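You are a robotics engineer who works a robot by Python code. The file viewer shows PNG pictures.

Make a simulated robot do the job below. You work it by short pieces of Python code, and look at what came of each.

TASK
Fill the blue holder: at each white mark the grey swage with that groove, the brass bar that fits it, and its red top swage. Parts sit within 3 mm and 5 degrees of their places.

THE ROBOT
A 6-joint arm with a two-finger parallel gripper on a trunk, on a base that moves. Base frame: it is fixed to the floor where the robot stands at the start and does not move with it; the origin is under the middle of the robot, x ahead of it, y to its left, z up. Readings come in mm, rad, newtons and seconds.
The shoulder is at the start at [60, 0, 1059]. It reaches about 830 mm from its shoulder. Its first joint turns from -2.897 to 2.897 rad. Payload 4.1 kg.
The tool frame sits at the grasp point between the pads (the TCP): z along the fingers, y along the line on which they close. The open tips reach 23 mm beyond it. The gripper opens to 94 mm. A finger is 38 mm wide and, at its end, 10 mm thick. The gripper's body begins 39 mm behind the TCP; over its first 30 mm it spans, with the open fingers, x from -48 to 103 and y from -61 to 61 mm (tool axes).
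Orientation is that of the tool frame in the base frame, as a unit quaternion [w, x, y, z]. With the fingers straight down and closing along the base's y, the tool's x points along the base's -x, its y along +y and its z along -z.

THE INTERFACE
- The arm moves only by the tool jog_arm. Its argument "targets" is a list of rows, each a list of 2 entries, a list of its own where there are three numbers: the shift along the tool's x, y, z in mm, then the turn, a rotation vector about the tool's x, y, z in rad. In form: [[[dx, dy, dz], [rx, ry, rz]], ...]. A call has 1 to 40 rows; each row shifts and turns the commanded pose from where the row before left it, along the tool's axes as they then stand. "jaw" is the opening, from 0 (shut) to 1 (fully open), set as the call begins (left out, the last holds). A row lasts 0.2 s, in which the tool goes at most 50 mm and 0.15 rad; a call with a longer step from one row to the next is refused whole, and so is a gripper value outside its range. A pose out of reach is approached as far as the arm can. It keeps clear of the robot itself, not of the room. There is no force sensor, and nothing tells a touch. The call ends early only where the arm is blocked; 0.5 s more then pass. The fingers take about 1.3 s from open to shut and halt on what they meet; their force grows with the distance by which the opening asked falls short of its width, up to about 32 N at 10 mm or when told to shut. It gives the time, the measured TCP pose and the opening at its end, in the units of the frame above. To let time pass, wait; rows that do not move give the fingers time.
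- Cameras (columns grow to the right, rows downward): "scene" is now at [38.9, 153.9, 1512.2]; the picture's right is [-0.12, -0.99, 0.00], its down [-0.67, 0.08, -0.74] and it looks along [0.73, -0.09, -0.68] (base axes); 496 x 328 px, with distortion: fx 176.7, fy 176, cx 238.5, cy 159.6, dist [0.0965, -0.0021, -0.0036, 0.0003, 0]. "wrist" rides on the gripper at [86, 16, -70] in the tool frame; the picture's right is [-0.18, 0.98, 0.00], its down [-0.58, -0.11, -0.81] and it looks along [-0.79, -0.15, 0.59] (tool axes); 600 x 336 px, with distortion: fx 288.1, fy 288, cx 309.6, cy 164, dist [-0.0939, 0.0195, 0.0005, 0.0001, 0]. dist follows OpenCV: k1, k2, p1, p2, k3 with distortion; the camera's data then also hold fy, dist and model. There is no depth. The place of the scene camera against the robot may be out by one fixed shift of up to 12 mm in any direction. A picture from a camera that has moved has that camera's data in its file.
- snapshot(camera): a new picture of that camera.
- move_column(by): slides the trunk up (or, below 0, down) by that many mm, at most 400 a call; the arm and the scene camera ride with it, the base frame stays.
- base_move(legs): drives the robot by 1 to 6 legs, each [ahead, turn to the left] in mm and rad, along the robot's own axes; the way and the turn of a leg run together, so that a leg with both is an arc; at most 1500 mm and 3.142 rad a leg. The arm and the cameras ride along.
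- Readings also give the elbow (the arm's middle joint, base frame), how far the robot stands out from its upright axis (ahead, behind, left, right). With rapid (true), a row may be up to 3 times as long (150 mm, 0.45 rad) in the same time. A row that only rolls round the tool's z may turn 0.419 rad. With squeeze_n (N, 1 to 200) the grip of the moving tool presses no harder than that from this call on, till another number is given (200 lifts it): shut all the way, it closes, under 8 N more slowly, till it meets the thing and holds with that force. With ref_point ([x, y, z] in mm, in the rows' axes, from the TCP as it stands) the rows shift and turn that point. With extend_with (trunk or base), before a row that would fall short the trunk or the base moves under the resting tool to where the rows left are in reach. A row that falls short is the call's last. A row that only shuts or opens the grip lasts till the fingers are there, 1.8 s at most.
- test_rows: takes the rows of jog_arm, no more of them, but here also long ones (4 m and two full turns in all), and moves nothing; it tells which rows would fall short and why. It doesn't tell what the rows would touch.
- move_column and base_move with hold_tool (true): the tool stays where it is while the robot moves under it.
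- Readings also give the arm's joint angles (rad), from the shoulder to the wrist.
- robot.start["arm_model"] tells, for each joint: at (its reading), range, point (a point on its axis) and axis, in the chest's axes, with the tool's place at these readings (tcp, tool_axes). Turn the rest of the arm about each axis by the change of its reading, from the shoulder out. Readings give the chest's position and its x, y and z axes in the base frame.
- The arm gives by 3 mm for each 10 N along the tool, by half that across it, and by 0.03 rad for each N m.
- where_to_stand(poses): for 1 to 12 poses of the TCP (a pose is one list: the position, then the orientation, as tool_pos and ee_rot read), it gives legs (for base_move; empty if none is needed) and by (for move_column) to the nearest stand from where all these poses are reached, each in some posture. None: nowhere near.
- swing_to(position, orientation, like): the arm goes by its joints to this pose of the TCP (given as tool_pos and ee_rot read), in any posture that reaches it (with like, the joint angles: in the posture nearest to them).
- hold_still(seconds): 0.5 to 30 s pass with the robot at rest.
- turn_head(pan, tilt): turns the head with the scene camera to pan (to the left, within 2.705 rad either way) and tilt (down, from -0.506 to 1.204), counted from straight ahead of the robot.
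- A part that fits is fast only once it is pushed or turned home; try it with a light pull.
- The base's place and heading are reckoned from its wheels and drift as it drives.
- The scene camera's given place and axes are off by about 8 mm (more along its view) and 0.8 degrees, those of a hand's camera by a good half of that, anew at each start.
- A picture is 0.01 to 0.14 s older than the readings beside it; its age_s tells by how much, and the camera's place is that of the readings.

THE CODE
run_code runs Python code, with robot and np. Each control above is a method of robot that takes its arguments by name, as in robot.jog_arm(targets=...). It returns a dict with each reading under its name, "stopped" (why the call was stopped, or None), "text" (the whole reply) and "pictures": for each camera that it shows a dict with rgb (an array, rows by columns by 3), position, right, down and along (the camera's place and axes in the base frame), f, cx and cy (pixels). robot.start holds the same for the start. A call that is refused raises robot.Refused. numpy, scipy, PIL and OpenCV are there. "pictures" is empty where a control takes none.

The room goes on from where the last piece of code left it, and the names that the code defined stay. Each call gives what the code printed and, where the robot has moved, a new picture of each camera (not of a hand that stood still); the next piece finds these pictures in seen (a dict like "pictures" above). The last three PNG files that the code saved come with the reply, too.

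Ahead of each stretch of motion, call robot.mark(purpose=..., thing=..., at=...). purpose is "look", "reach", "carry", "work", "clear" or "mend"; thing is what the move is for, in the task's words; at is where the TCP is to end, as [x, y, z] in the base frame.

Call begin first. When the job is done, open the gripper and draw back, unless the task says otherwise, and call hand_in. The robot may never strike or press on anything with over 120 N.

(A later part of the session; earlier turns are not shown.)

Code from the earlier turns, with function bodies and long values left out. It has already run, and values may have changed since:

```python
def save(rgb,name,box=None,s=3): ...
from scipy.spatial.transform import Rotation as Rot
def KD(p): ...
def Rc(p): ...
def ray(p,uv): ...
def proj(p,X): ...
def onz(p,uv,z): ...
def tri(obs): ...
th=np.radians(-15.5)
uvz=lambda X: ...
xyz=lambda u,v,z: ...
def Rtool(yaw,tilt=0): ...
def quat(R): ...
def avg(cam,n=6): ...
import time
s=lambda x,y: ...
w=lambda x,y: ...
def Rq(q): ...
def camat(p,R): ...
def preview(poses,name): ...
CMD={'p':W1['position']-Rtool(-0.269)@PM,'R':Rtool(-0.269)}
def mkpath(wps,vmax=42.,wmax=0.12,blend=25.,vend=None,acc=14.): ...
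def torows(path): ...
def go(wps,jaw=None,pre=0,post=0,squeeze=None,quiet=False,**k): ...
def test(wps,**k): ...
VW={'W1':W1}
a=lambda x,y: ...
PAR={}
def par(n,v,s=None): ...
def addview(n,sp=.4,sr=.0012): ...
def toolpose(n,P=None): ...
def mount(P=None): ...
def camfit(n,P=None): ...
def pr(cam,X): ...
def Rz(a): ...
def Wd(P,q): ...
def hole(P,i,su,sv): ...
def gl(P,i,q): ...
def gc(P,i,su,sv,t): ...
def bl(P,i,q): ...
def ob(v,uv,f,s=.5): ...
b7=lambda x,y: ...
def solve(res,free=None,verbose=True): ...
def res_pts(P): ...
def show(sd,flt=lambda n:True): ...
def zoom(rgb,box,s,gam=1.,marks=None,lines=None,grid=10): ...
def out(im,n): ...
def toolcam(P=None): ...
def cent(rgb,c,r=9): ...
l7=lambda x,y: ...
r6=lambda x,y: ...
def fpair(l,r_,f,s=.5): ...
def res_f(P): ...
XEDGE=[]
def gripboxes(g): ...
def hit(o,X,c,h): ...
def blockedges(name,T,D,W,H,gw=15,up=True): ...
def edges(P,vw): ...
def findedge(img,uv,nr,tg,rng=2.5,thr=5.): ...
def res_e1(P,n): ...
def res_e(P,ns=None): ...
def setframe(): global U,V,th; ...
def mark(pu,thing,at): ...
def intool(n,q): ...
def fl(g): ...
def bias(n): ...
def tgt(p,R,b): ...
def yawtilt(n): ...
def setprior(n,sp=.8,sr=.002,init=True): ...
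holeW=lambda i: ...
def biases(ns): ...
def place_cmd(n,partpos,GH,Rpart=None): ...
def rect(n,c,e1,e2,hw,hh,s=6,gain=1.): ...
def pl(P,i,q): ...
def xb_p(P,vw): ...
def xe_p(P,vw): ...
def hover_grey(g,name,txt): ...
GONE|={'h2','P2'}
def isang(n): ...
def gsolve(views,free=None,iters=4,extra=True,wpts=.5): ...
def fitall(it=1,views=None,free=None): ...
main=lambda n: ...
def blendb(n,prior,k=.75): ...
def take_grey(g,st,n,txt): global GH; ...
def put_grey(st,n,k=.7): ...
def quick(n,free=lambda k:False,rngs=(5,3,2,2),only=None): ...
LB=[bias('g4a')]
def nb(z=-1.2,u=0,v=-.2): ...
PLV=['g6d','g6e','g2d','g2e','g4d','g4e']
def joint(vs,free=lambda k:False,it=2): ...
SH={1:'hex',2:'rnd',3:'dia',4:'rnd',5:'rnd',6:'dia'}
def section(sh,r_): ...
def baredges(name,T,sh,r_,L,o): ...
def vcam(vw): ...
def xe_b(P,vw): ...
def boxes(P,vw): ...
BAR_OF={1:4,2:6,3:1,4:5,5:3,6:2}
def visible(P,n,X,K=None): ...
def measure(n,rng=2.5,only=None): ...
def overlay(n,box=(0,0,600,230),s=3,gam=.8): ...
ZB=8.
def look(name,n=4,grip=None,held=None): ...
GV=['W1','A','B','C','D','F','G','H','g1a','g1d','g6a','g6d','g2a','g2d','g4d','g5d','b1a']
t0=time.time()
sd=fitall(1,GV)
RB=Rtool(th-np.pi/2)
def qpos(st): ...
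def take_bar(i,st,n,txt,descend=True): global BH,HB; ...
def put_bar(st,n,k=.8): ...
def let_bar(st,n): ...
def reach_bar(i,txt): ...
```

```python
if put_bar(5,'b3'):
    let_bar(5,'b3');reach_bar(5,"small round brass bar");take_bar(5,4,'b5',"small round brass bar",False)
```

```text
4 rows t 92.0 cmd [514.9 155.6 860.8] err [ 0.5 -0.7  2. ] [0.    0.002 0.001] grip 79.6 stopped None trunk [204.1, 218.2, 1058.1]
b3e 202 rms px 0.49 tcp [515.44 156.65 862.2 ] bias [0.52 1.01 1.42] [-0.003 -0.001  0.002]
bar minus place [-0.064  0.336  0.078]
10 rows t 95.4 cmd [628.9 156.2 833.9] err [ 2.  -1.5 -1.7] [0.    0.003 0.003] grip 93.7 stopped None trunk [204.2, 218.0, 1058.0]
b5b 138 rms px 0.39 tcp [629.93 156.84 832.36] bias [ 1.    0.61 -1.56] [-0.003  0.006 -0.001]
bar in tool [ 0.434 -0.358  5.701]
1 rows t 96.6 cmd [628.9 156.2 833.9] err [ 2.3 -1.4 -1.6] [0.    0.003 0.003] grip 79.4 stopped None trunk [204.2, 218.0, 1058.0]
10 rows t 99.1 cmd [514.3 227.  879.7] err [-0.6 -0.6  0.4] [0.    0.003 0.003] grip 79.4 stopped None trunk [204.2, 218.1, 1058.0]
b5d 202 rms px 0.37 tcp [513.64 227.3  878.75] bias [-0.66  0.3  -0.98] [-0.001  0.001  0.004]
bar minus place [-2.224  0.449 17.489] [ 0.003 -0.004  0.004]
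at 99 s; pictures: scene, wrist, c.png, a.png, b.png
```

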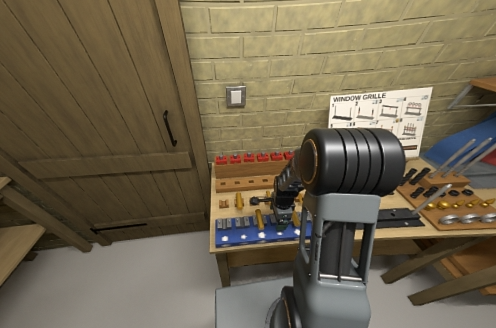

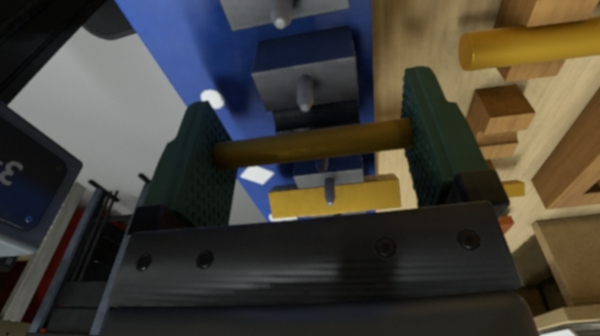

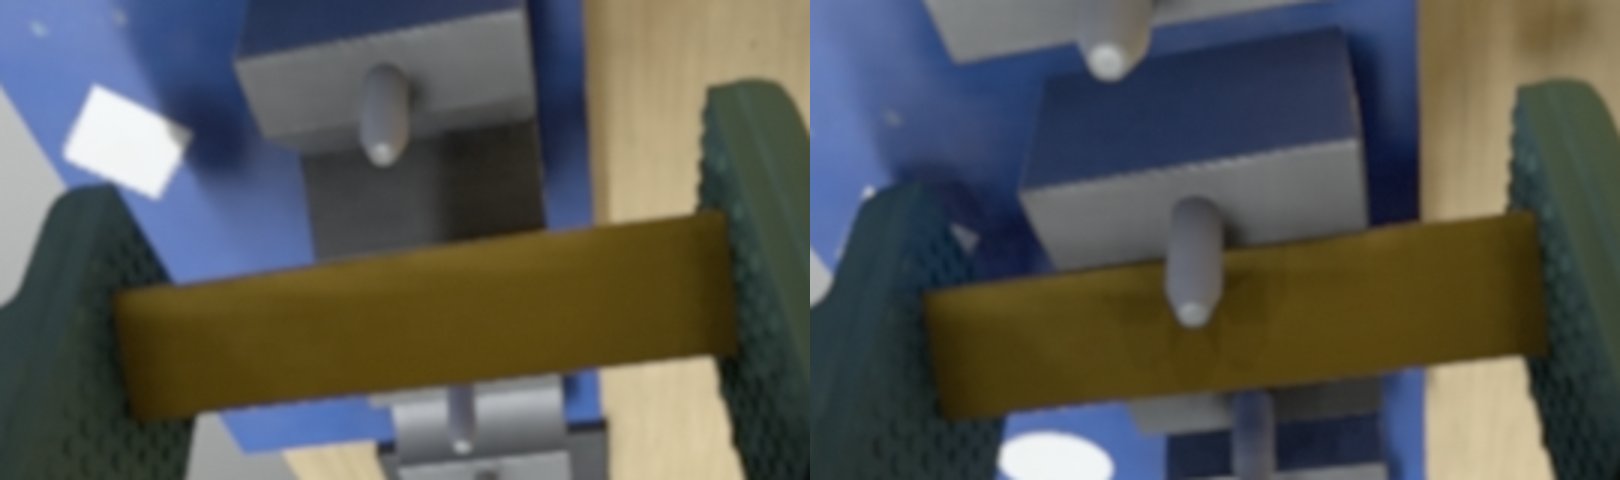

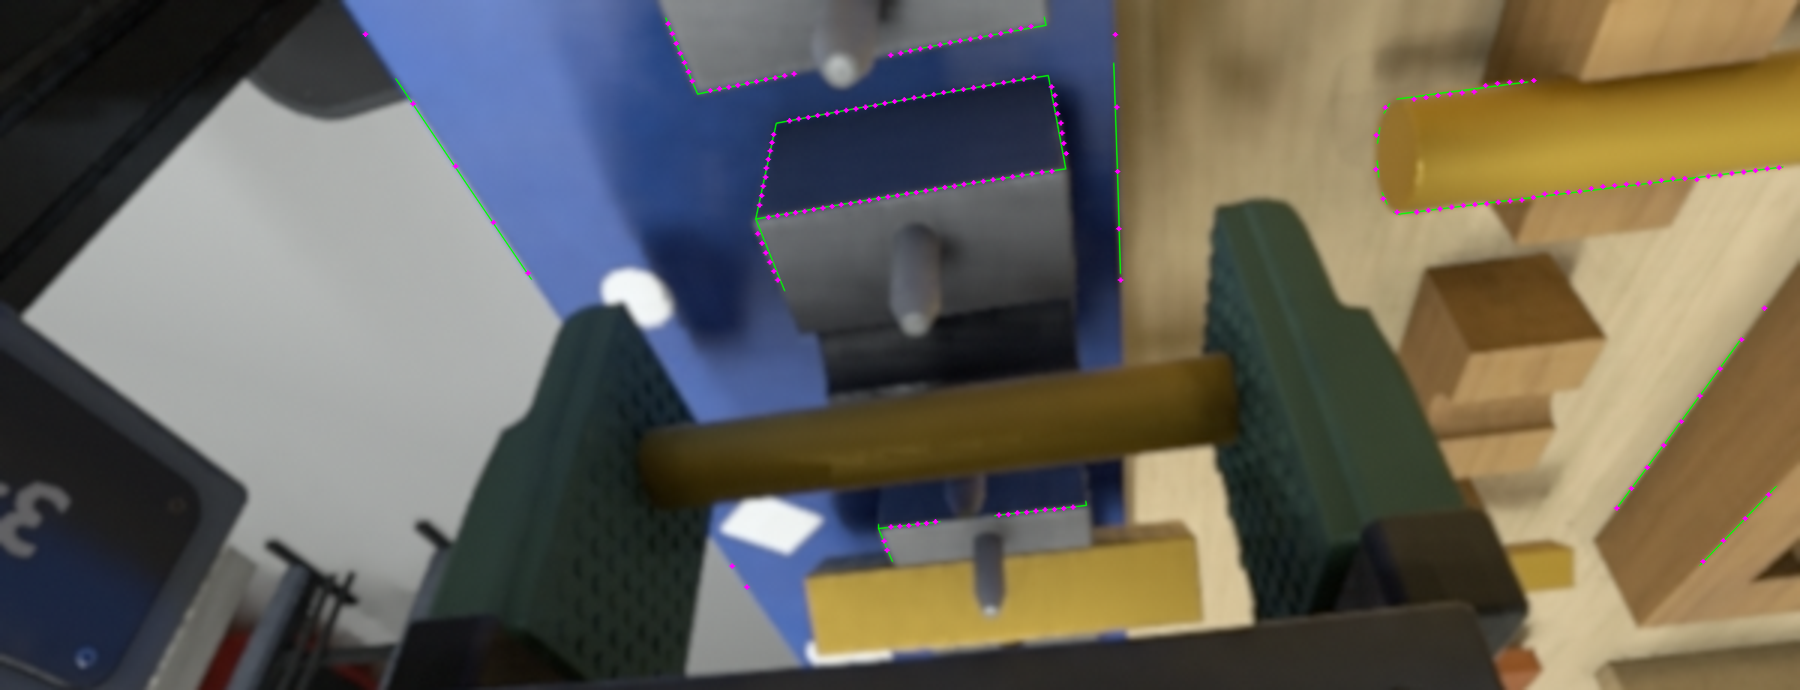

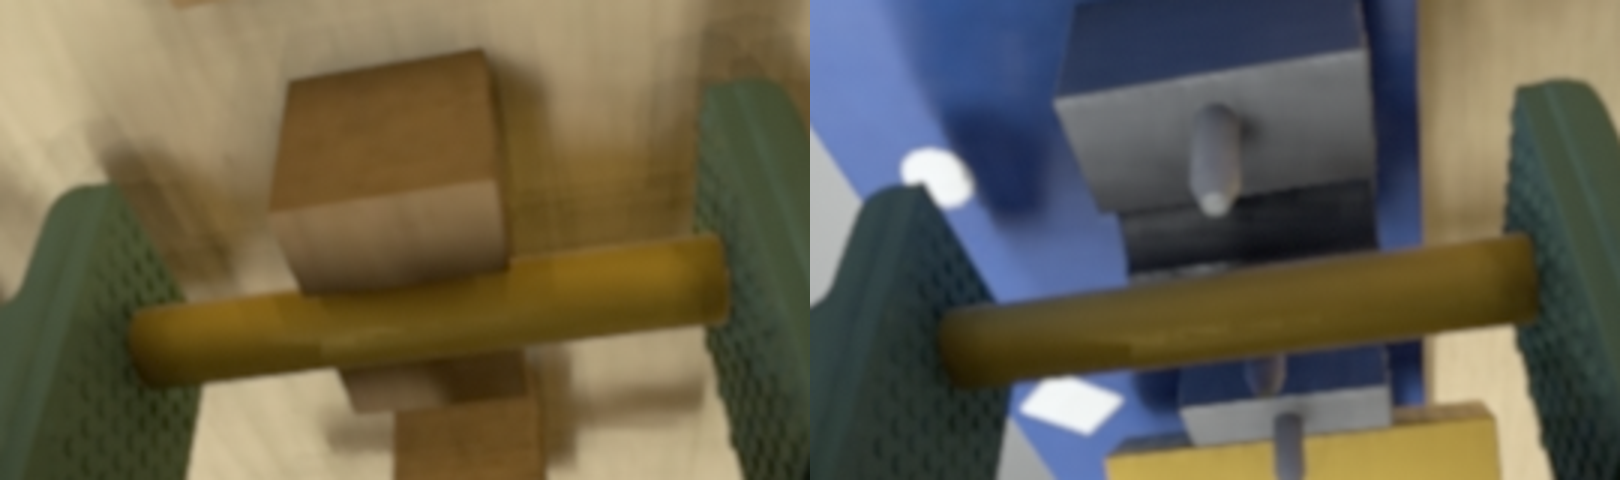

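```python
if put_bar(4,'b5',.85):
    let_bar(4,'b5');reach_bar(4,"medium round brass bar");take_bar(4,1,'b4',"medium round brass bar",False)
```

```text
3 rows t 100.1 cmd [516.2 226.6 861.6] err [0.9 0.7 0.3] [0.    0.003 0.003] grip 79.4 stopped None trunk [204.1, 218.1, 1058.1]
b5e 215 rms px 0.45 tcp [517.35 227.41 862.01] bias [1.17 0.79 0.38] [-0.001 -0.     0.005]
bar minus place [1.497 0.591 0.756]
10 rows t 103.6 cmd [630.5 227.7 835.4] err [ 1.1 -1.1  0.5] [ 0.002 -0.003 -0.001] grip 94.1 stopped None trunk [204.2, 218.1, 1058.0]
b4b 130 rms px 0.38 tcp [631.64 228.51 834.82] bias [ 1.11  0.85 -0.55] [ 0.004  0.001 -0.002]
bar in tool [-0.594 -1.766  8.423]
1 rows t 104.8 cmd [630.5 227.7 835.4] err [ 0.9 -1.   0.2] [ 0.002 -0.003 -0.001] grip 79.7 stopped None trunk [204.2, 218.1, 1058.0]
12 rows t 107.7 cmd [513.5 439.4 884.5] err [-0.6  0.   1. ] [-0.    -0.002 -0.001] grip 79.7 stopped None trunk [204.3, 218.1, 1058.0]
b4d 150 rms px 0.35 tcp [513.81 440.35 884.14] bias [ 0.33  0.99 -0.33] [-0.001 -0.004 -0.003]
bar minus place [-0.501 -0.282 20.162] [-0.004 -0.005 -0.001]
at 108 s; pictures: scene, wrist, c.png, a.png, b.png
```

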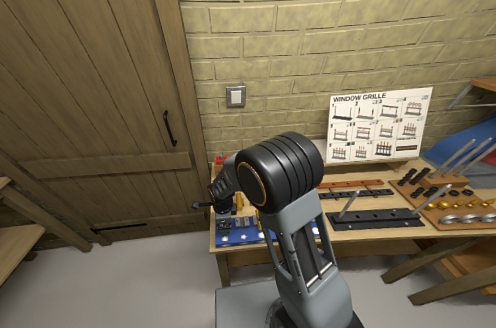

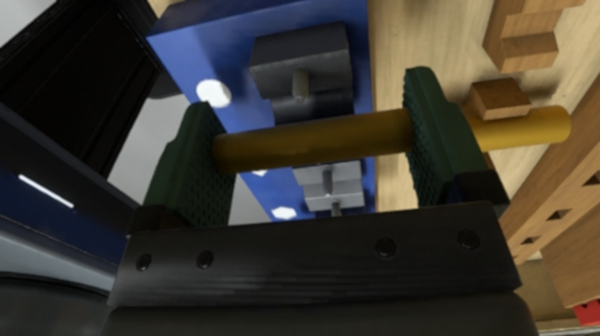

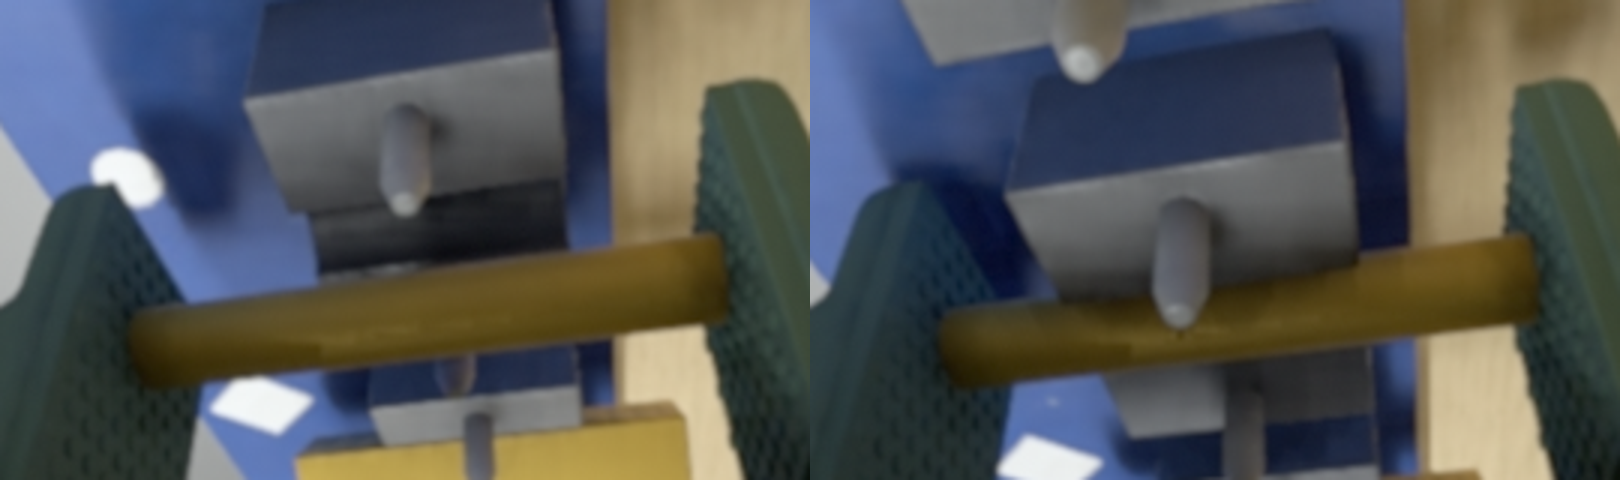

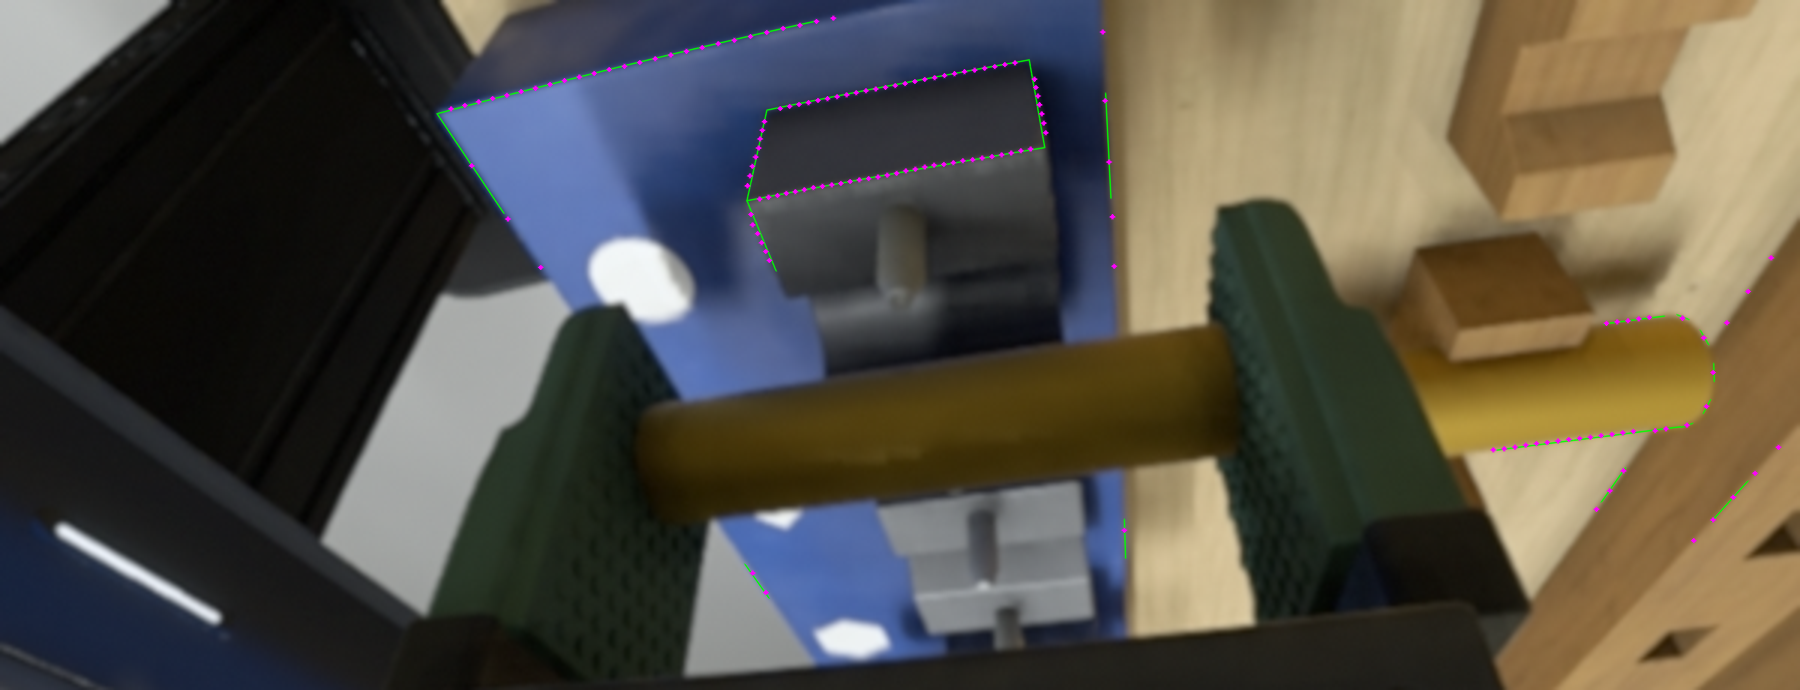

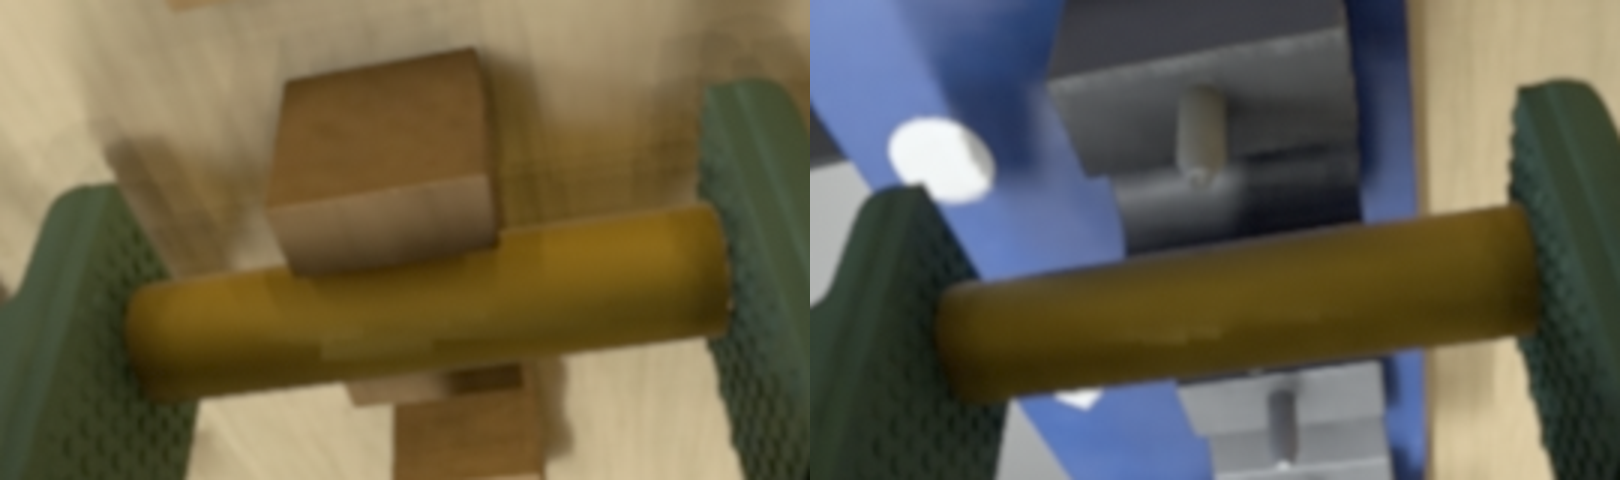

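```python
def ql(P,i,q): return np.array([P[f'qu{i}_'],P[f'qv{i}_'],P[f'qz{i}_']])+np.asarray(q,float)@Rz(P[f'qy{i}_']).T
for i in range(1,7):
    q=pl(PAR,i,[0,0,PAR['H']-.5]);par(f'qu{i}_',q[0],3);par(f'qv{i}_',q[1],.5);par(f'qz{i}_',q[2],.5);par(f'qy{i}_',0,.01)
def xe_q(P,vw):
    E={}
    for i in range(1,7):
        if f'Q{i}' in vw['gone']:
            j=BAR_OF[i];E.update(baredges(f'q{i}',lambda q:ql(P,i,q),SH[j],P[f'br{j}_'],P['bL'],vcam(vw)-np.array([515,441-71*(i-1),855.5])))
    return E
XEDGE[:]=[xe_p,xe_b,xe_q]
isq=lambda k:k[0]=='q' and k.endswith('_')
for k in ('b1f','b3f','b5f'): quick(k,isq)
QV=PLV+['b1e','b3e','b5e','b1f','b3f','b5f','b1a']
sd=joint(QV,isq,1)
def report():
    for i in range(1,7):
        h=np.array(hole(PAR,i,0,0));print(i,'grey-hole',(pl(PAR,i,[0,0,0])-h).round(2),round(PAR[f'py{i}_'],4),'| bar-hole',(ql(PAR,i,[0,0,-PAR['H']])-h).round(2),round(PAR[f'qy{i}_'],4),'seen' if f'Q{i}' in GONE else '')
report();out(overlay('b5f'),'a.png')
```

```text
b1f 289 rms px 0.61 tcp [515.55 301.23 862.01] bias [ 1.18  1.59 -1.55] [-0.003 -0.002  0.002]
b3f 270 rms px 0.55 tcp [514.46 156.55 859.62] bias [-0.45  0.91 -1.15] [-0.003 -0.002  0.001]
b5f 303 rms px 0.41 tcp [517.32 227.26 859.67] bias [ 1.13  0.64 -1.96] [-0.    -0.     0.006]
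1 grey-hole [-1.06 -0.72  0.  ] -0.0058 | bar-hole [-0.9  -0.59 -0.5 ] 0.0 
2 grey-hole [-0.72 -0.16  0.  ] 0.0042 | bar-hole [ 0.17 -0.04 -0.5 ] 0.0 
3 grey-hole [0.2  0.33 0.  ] -0.0016 | bar-hole [0.28 0.3  0.08] -0.0021 seen
4 grey-hole [ 0.57 -0.27  0.  ] -0.0063 | bar-hole [ 2.05  0.18 -0.03] -0.0065 seen
5 grey-hole [ 0.69 -0.59  0.  ] -0.0011 | bar-hole [ 0.57 -0.12 -0.05] -0.006 seen
6 grey-hole [ 0.13 -0.57  0.  ] 0.0 | bar-hole [ 0.13 -0.57 -0.5 ] 0.0
at 108 s; pictures: a.png
```

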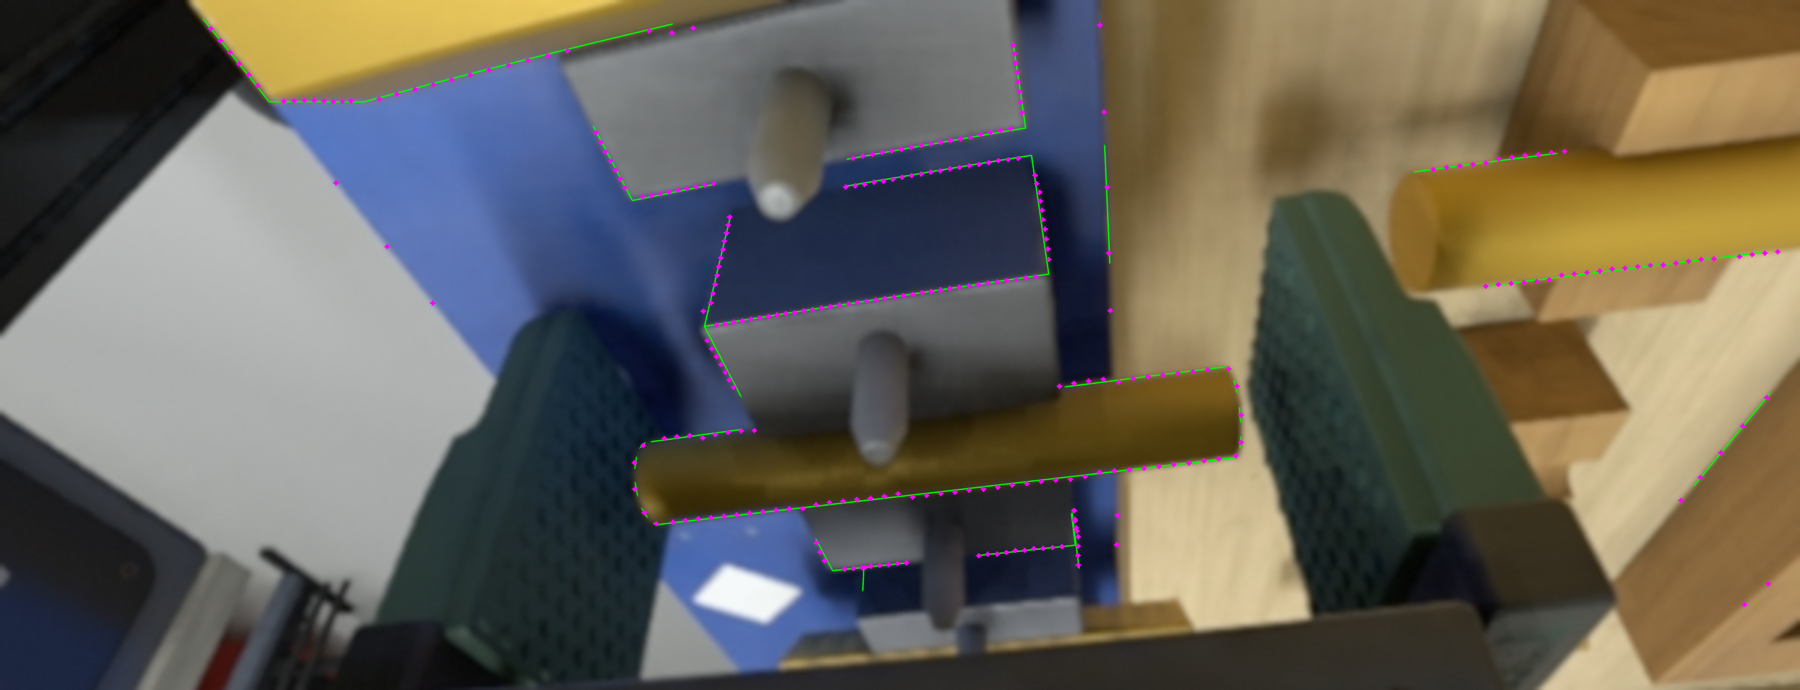

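```python
def qpos(st):
    q=pl(PAR,st,[0,0,PAR['H']]);q[0]=.5*(q[0]+PAR['hcu']);return Wd(PAR,q)
MB=xyz(.7,.8,-1.)
def put_bar(st,n,k=.5):
    h=qpos(st);pt,Rt=toolpose(n+'d');e=pt+Rt@BH[0]-h;z=e[2];e[2]=0
    dev=bias(n+'d')[0]-MB;dev[2]=0
    p0=CMD['p']-(e-k*dev);R0=CMD['R'].copy()
    go([(p0+[0,0,-6],R0,8),(p0+[0,0,-z-.3],R0,8)],blend=2)
    look(n+'e',held=HB);quick(n+'e');pt,Rt=toolpose(n+'e');e=uvz(pt+Rt@BH[0]-qpos(st));print('bar minus place',e)
    out(np.hstack([zoom(VW[n+k]['rgb'],(170,40,440,200),3,.7) for k in 'de']),'c.png')
    b=bias(n+'d');LB[0]=(.5*(b[0]+MB),b[1]);QV.append(n+'e')
    return abs(e[2])<1.6 and abs(e[0])<1.4 and abs(e[1])<1.6
def let_bar(st,n):
    mark("clear","brass bar",CMD['p']+[0,0,48])
    go([],jaw=1,pre=1,quiet=True);GONE.add(f'Q{st}');look(n+'f');quick(n+'f',lambda k:k in(f'qu{st}_',f'qv{st}_',f'qz{st}_',f'qy{st}_'));QV.append(n+'f')
    print('laid bar - hole',(ql(PAR,st,[0,0,-PAR['H']])-hole(PAR,st,0,0)).round(2))
if put_bar(1,'b4'):
    let_bar(1,'b4');reach_bar(2,"large round brass bar");take_bar(2,6,'b2',"large round brass bar",False)
```

```text
3 rows t 108.6 cmd [514.2 439.6 864.6] err [ 1.4 -0.4  0.7] [ 0.002 -0.003 -0.001] grip 79.7 stopped None trunk [204.3, 218.2, 1058.1]
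b4e 179 rms px 0.45 tcp [515.55 441.05 864.26] bias [ 1.35  1.41 -0.3 ] [-0.001 -0.004 -0.001]
bar minus place [ 0.808  0.41  -0.317]
b4f 252 rms px 0.39 tcp [515.41 439.97 863.06] bias [ 1.21  0.33 -1.51] [-0.    -0.004 -0.002]
laid bar - hole [ 0.4  -0.53 -0.13]
10 rows t 111.8 cmd [629.2 368.9 835.1] err [ 0.8 -1.9  1.4] [-0.002 -0.003 -0.   ] grip 93.8 stopped None trunk [204.2, 218.2, 1058.0]
b2b 128 rms px 0.52 tcp [630.34 369.4  835.04] bias [ 1.16  0.47 -0.09] [ 0.001 -0.001  0.   ]
bar in tool [ 0.38  -0.659  8.559]
1 rows t 113.4 cmd [629.2 368.9 835.1] err [ 0.7 -2.1  0.9] [-0.005 -0.001 -0.   ] grip 79.9 stopped None trunk [204.4, 218.1, 1058.0]
14 rows t 117.3 cmd [514.2  84.8 888.3] err [ 1.5  1.  -0.9] [-0.002 -0.    -0.   ] grip 79.9 stopped None trunk [204.4, 217.9, 1058.0]
b2d 187 rms px 0.73 tcp [516.68  86.51 887.37] bias [ 2.5   1.67 -0.94] [-0.001 -0.003  0.001]
bar minus place [ 1.582  1.596 22.651] [-0.002 -0.002  0.001]
at 117 s; pictures: scene, wrist, c.png, a.png, b.png
```

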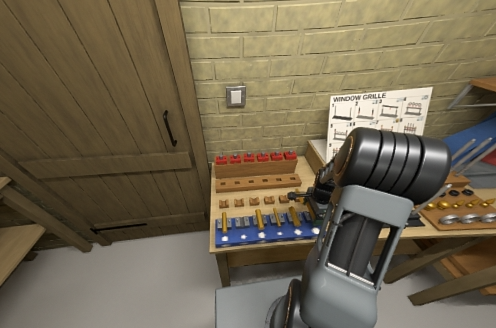

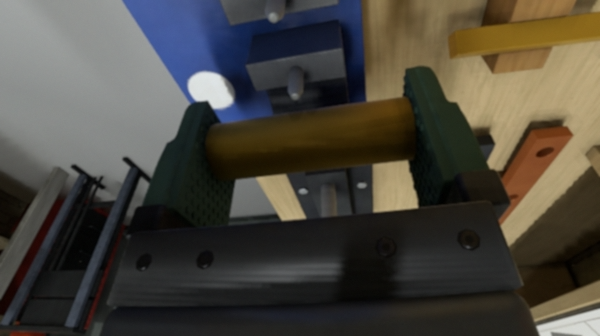

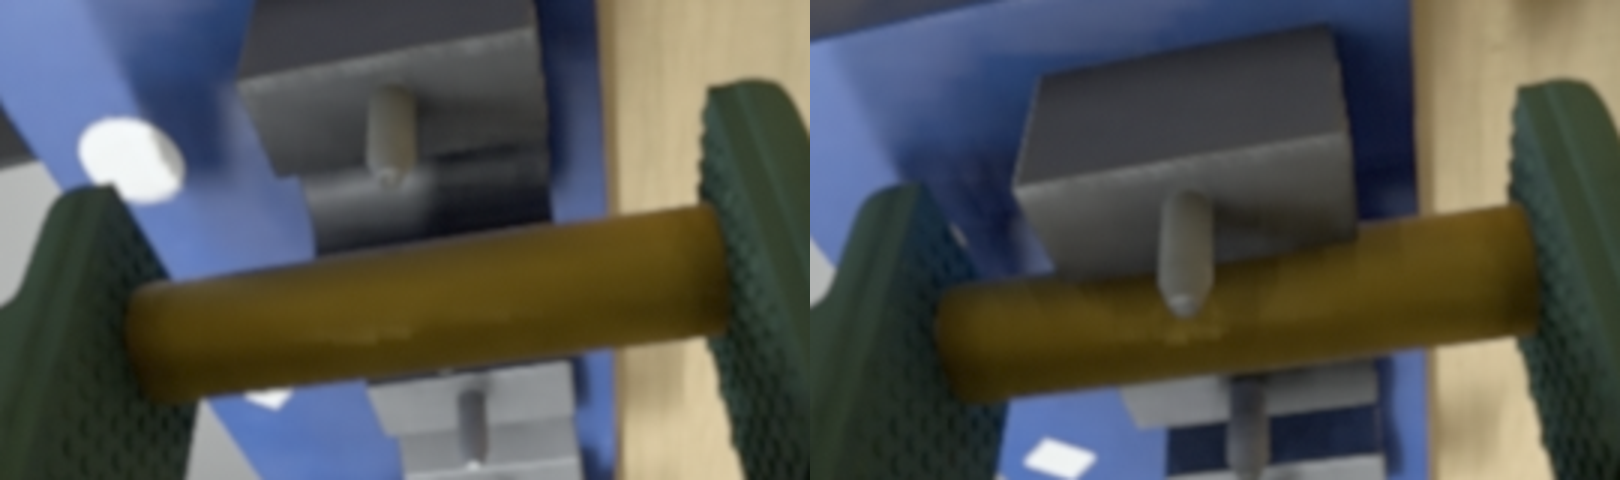

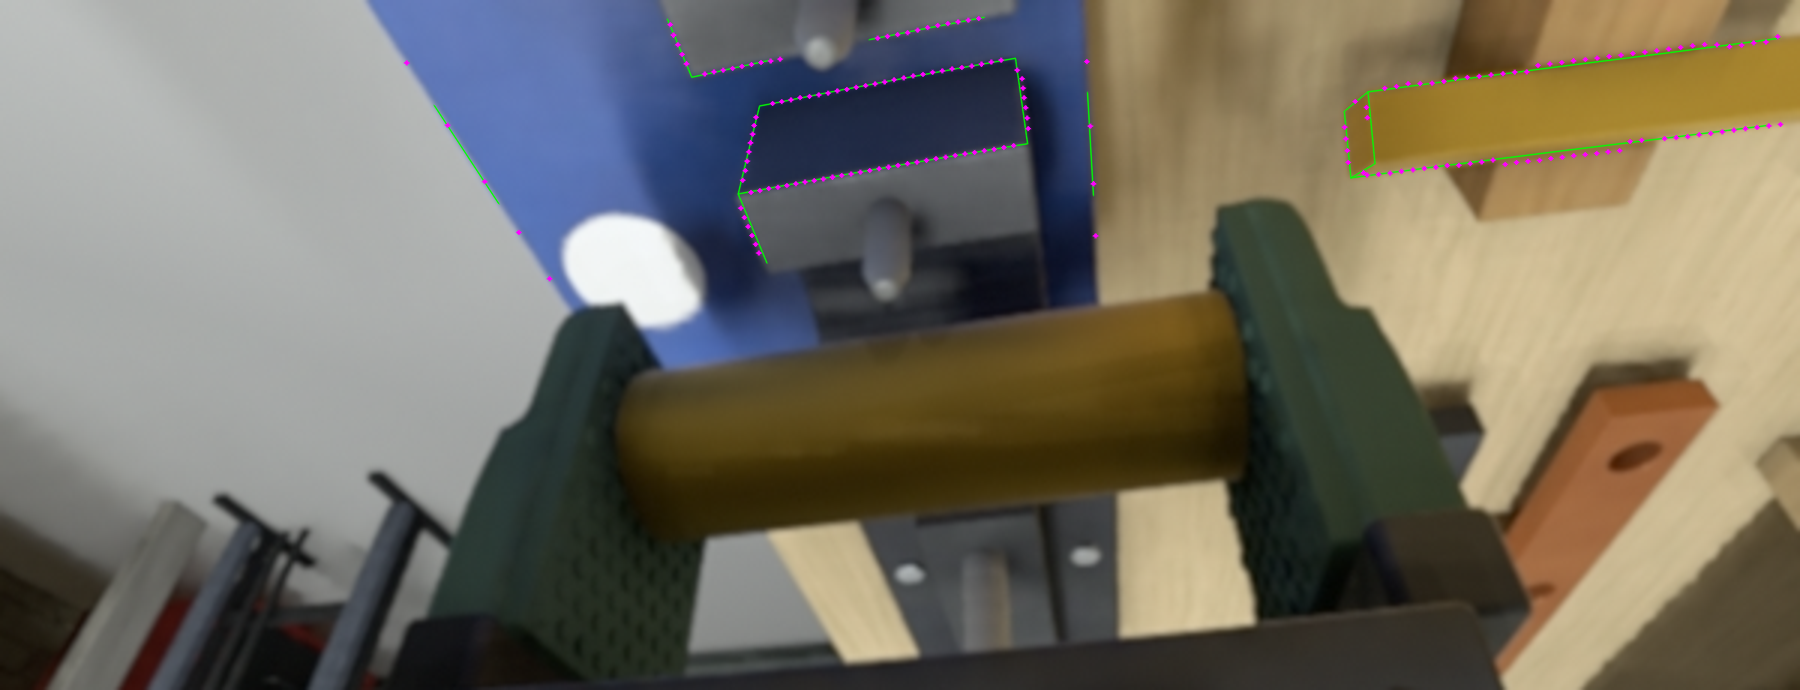

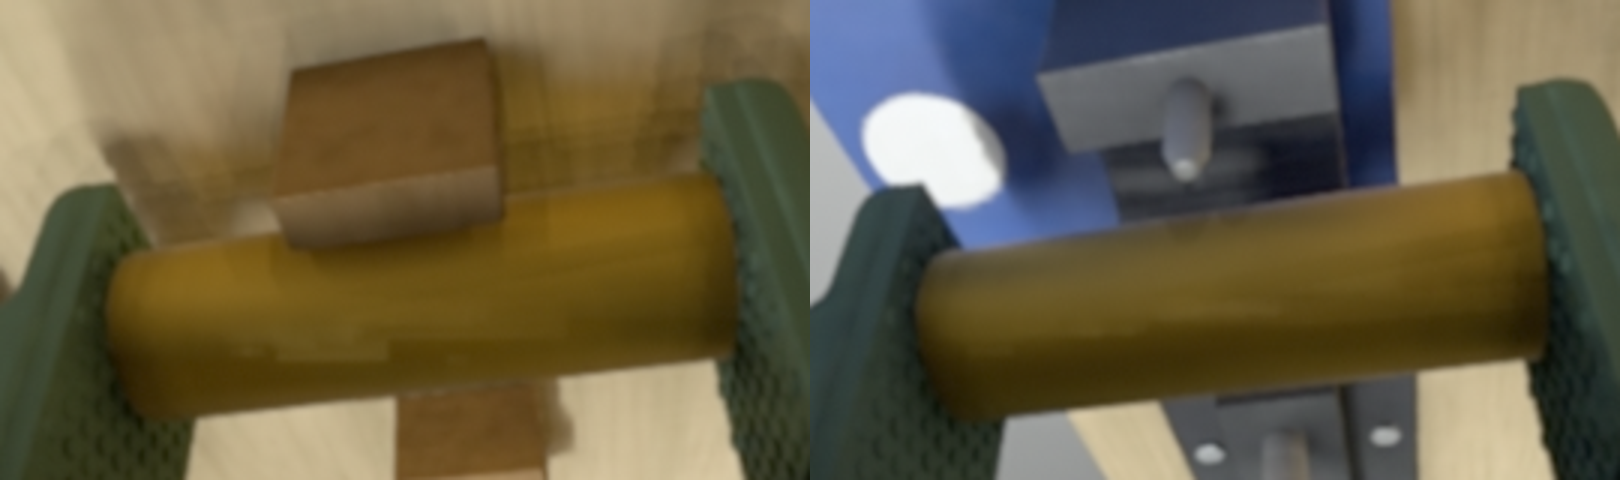

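```python
MB=xyz(1.1,.8,-1.)
if put_bar(6,'b2',.3):
    let_bar(6,'b2');reach_bar(6,"small diamond brass bar");take_bar(6,2,'b6',"small diamond brass bar",False)
```

```text
4 rows t 118.5 cmd [513.   83.5 865.4] err [ 2.   0.6 -0.1] [-0.002 -0.    -0.   ] grip 79.9 stopped None trunk [204.3, 217.9, 1058.0]
b2e 210 rms px 0.52 tcp [514.82  84.92 864.98] bias [ 1.8   1.42 -0.37] [-0.005 -0.004 -0.004]
bar minus place [-0.283 -0.26   0.264]
b2f 269 rms px 0.51 tcp [514.9   84.73 864.66] bias [ 1.88  1.22 -0.7 ] [-0.005 -0.004 -0.005]
laid bar - hole [-0.28 -0.63 -0.27]
10 rows t 121.7 cmd [627.8  84.8 835.2] err [ 1.2 -0.9 -0.4] [-0.003  0.001  0.003] grip 93.8 stopped None trunk [204.3, 218.0, 1058.0]
b6b 153 rms px 0.51 tcp [629.54  84.97 832.77] bias [ 1.73  0.21 -2.39] [-0.002 -0.002  0.001]
bar in tool [1.031 0.072 6.577]
1 rows t 122.9 cmd [627.8  84.8 835.2] err [ 1.3 -0.8 -0.1] [-0.004 -0.001  0.003] grip 79.9 stopped None trunk [204.2, 218.0, 1058.0]
14 rows t 126.2 cmd [512.8 366.9 884.3] err [ 1.5  0.1 -1.1] [-0.004 -0.001  0.003] grip 79.9 stopped None trunk [204.2, 218.1, 1058.0]
b6d 142 rms px 0.37 tcp [513.01 368.86 882.91] bias [ 0.17  1.92 -1.36] [-0.005 -0.003  0.001]
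bar minus place [-1.938  0.799 20.166] [-0.003 -0.001  0.   ]
at 126 s; pictures: scene, wrist, c.png, a.png, b.png
```

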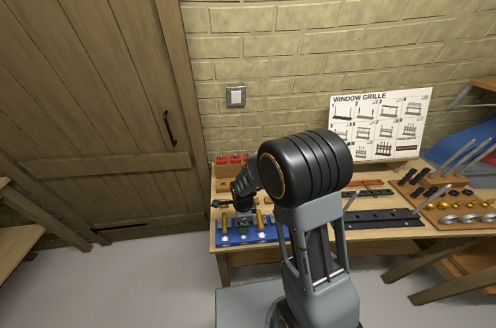

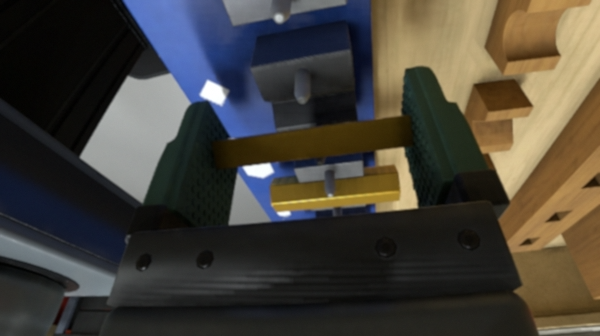

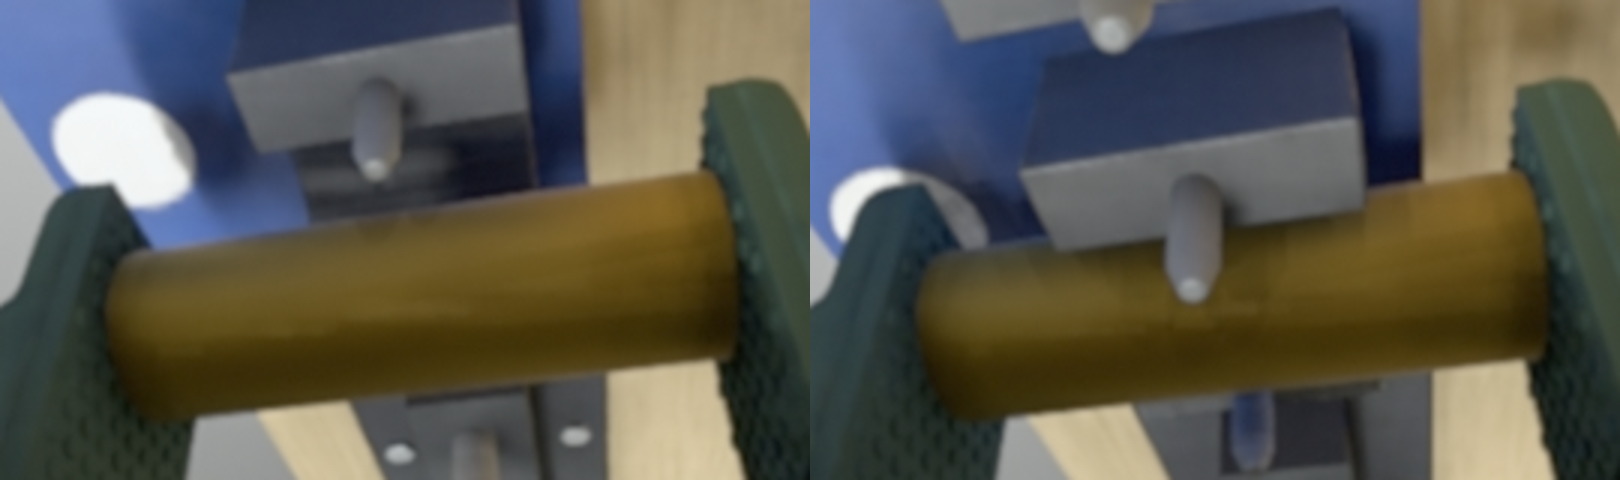

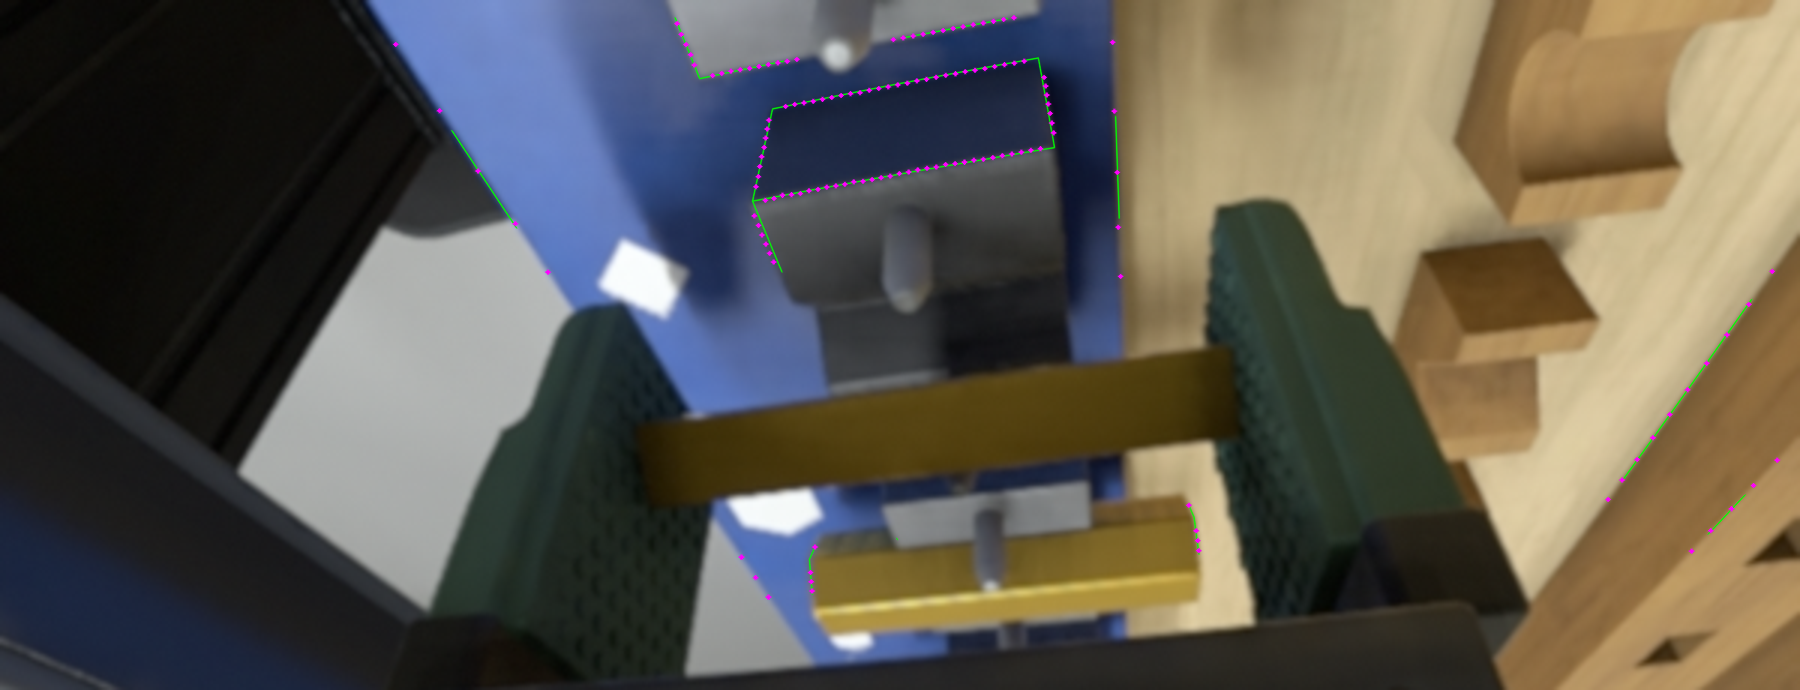

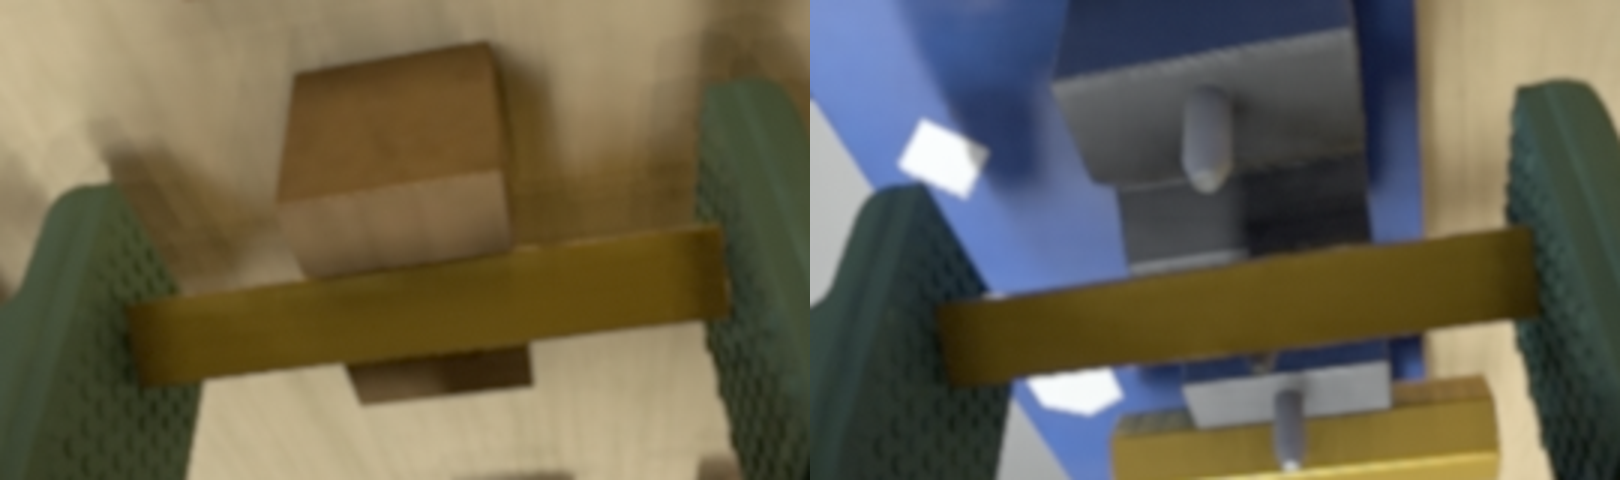

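```python
MB=xyz(1.4,1.0,-1.)
if put_bar(2,'b6',.55): let_bar(2,'b6')
ims=[zoom(VW['C']['rgb'],(0,220,150,336),4),zoom(VW['C']['rgb'],(450,195,600,311),4),zoom(VW['g1a']['rgb'],(0,220,150,336),4)]
ims2=[zoom(VW['g2a']['rgb'],(0,220,150,336),4),zoom(VW['g6a']['rgb'],(450,195,600,311),4),zoom(VW['g4a']['rgb'],(450,195,600,311),4)]
out(np.vstack([np.hstack(ims),np.hstack(ims2)]),'a.png')
```

```text
3 rows t 127.3 cmd [514.1 366.6 863.8] err [ 1.2 -0.   0.1] [-0.002 -0.002  0.003] grip 79.9 stopped None trunk [204.2, 218.3, 1058.1]
b6e 144 rms px 0.51 tcp [515.78 367.57 863.18] bias [ 1.68  0.92 -0.61] [-0.004 -0.002  0.007]
bar minus place [0.827 0.695 0.447]
b6f 246 rms px 0.6 tcp [515.81 367.01 861.9 ] bias [ 1.71  0.36 -1.9 ] [-0.005 -0.002  0.004]
laid bar - hole [ 0.71 -0.6   0.04]
at 128 s; pictures: scene, wrist, c.png, a.png
```

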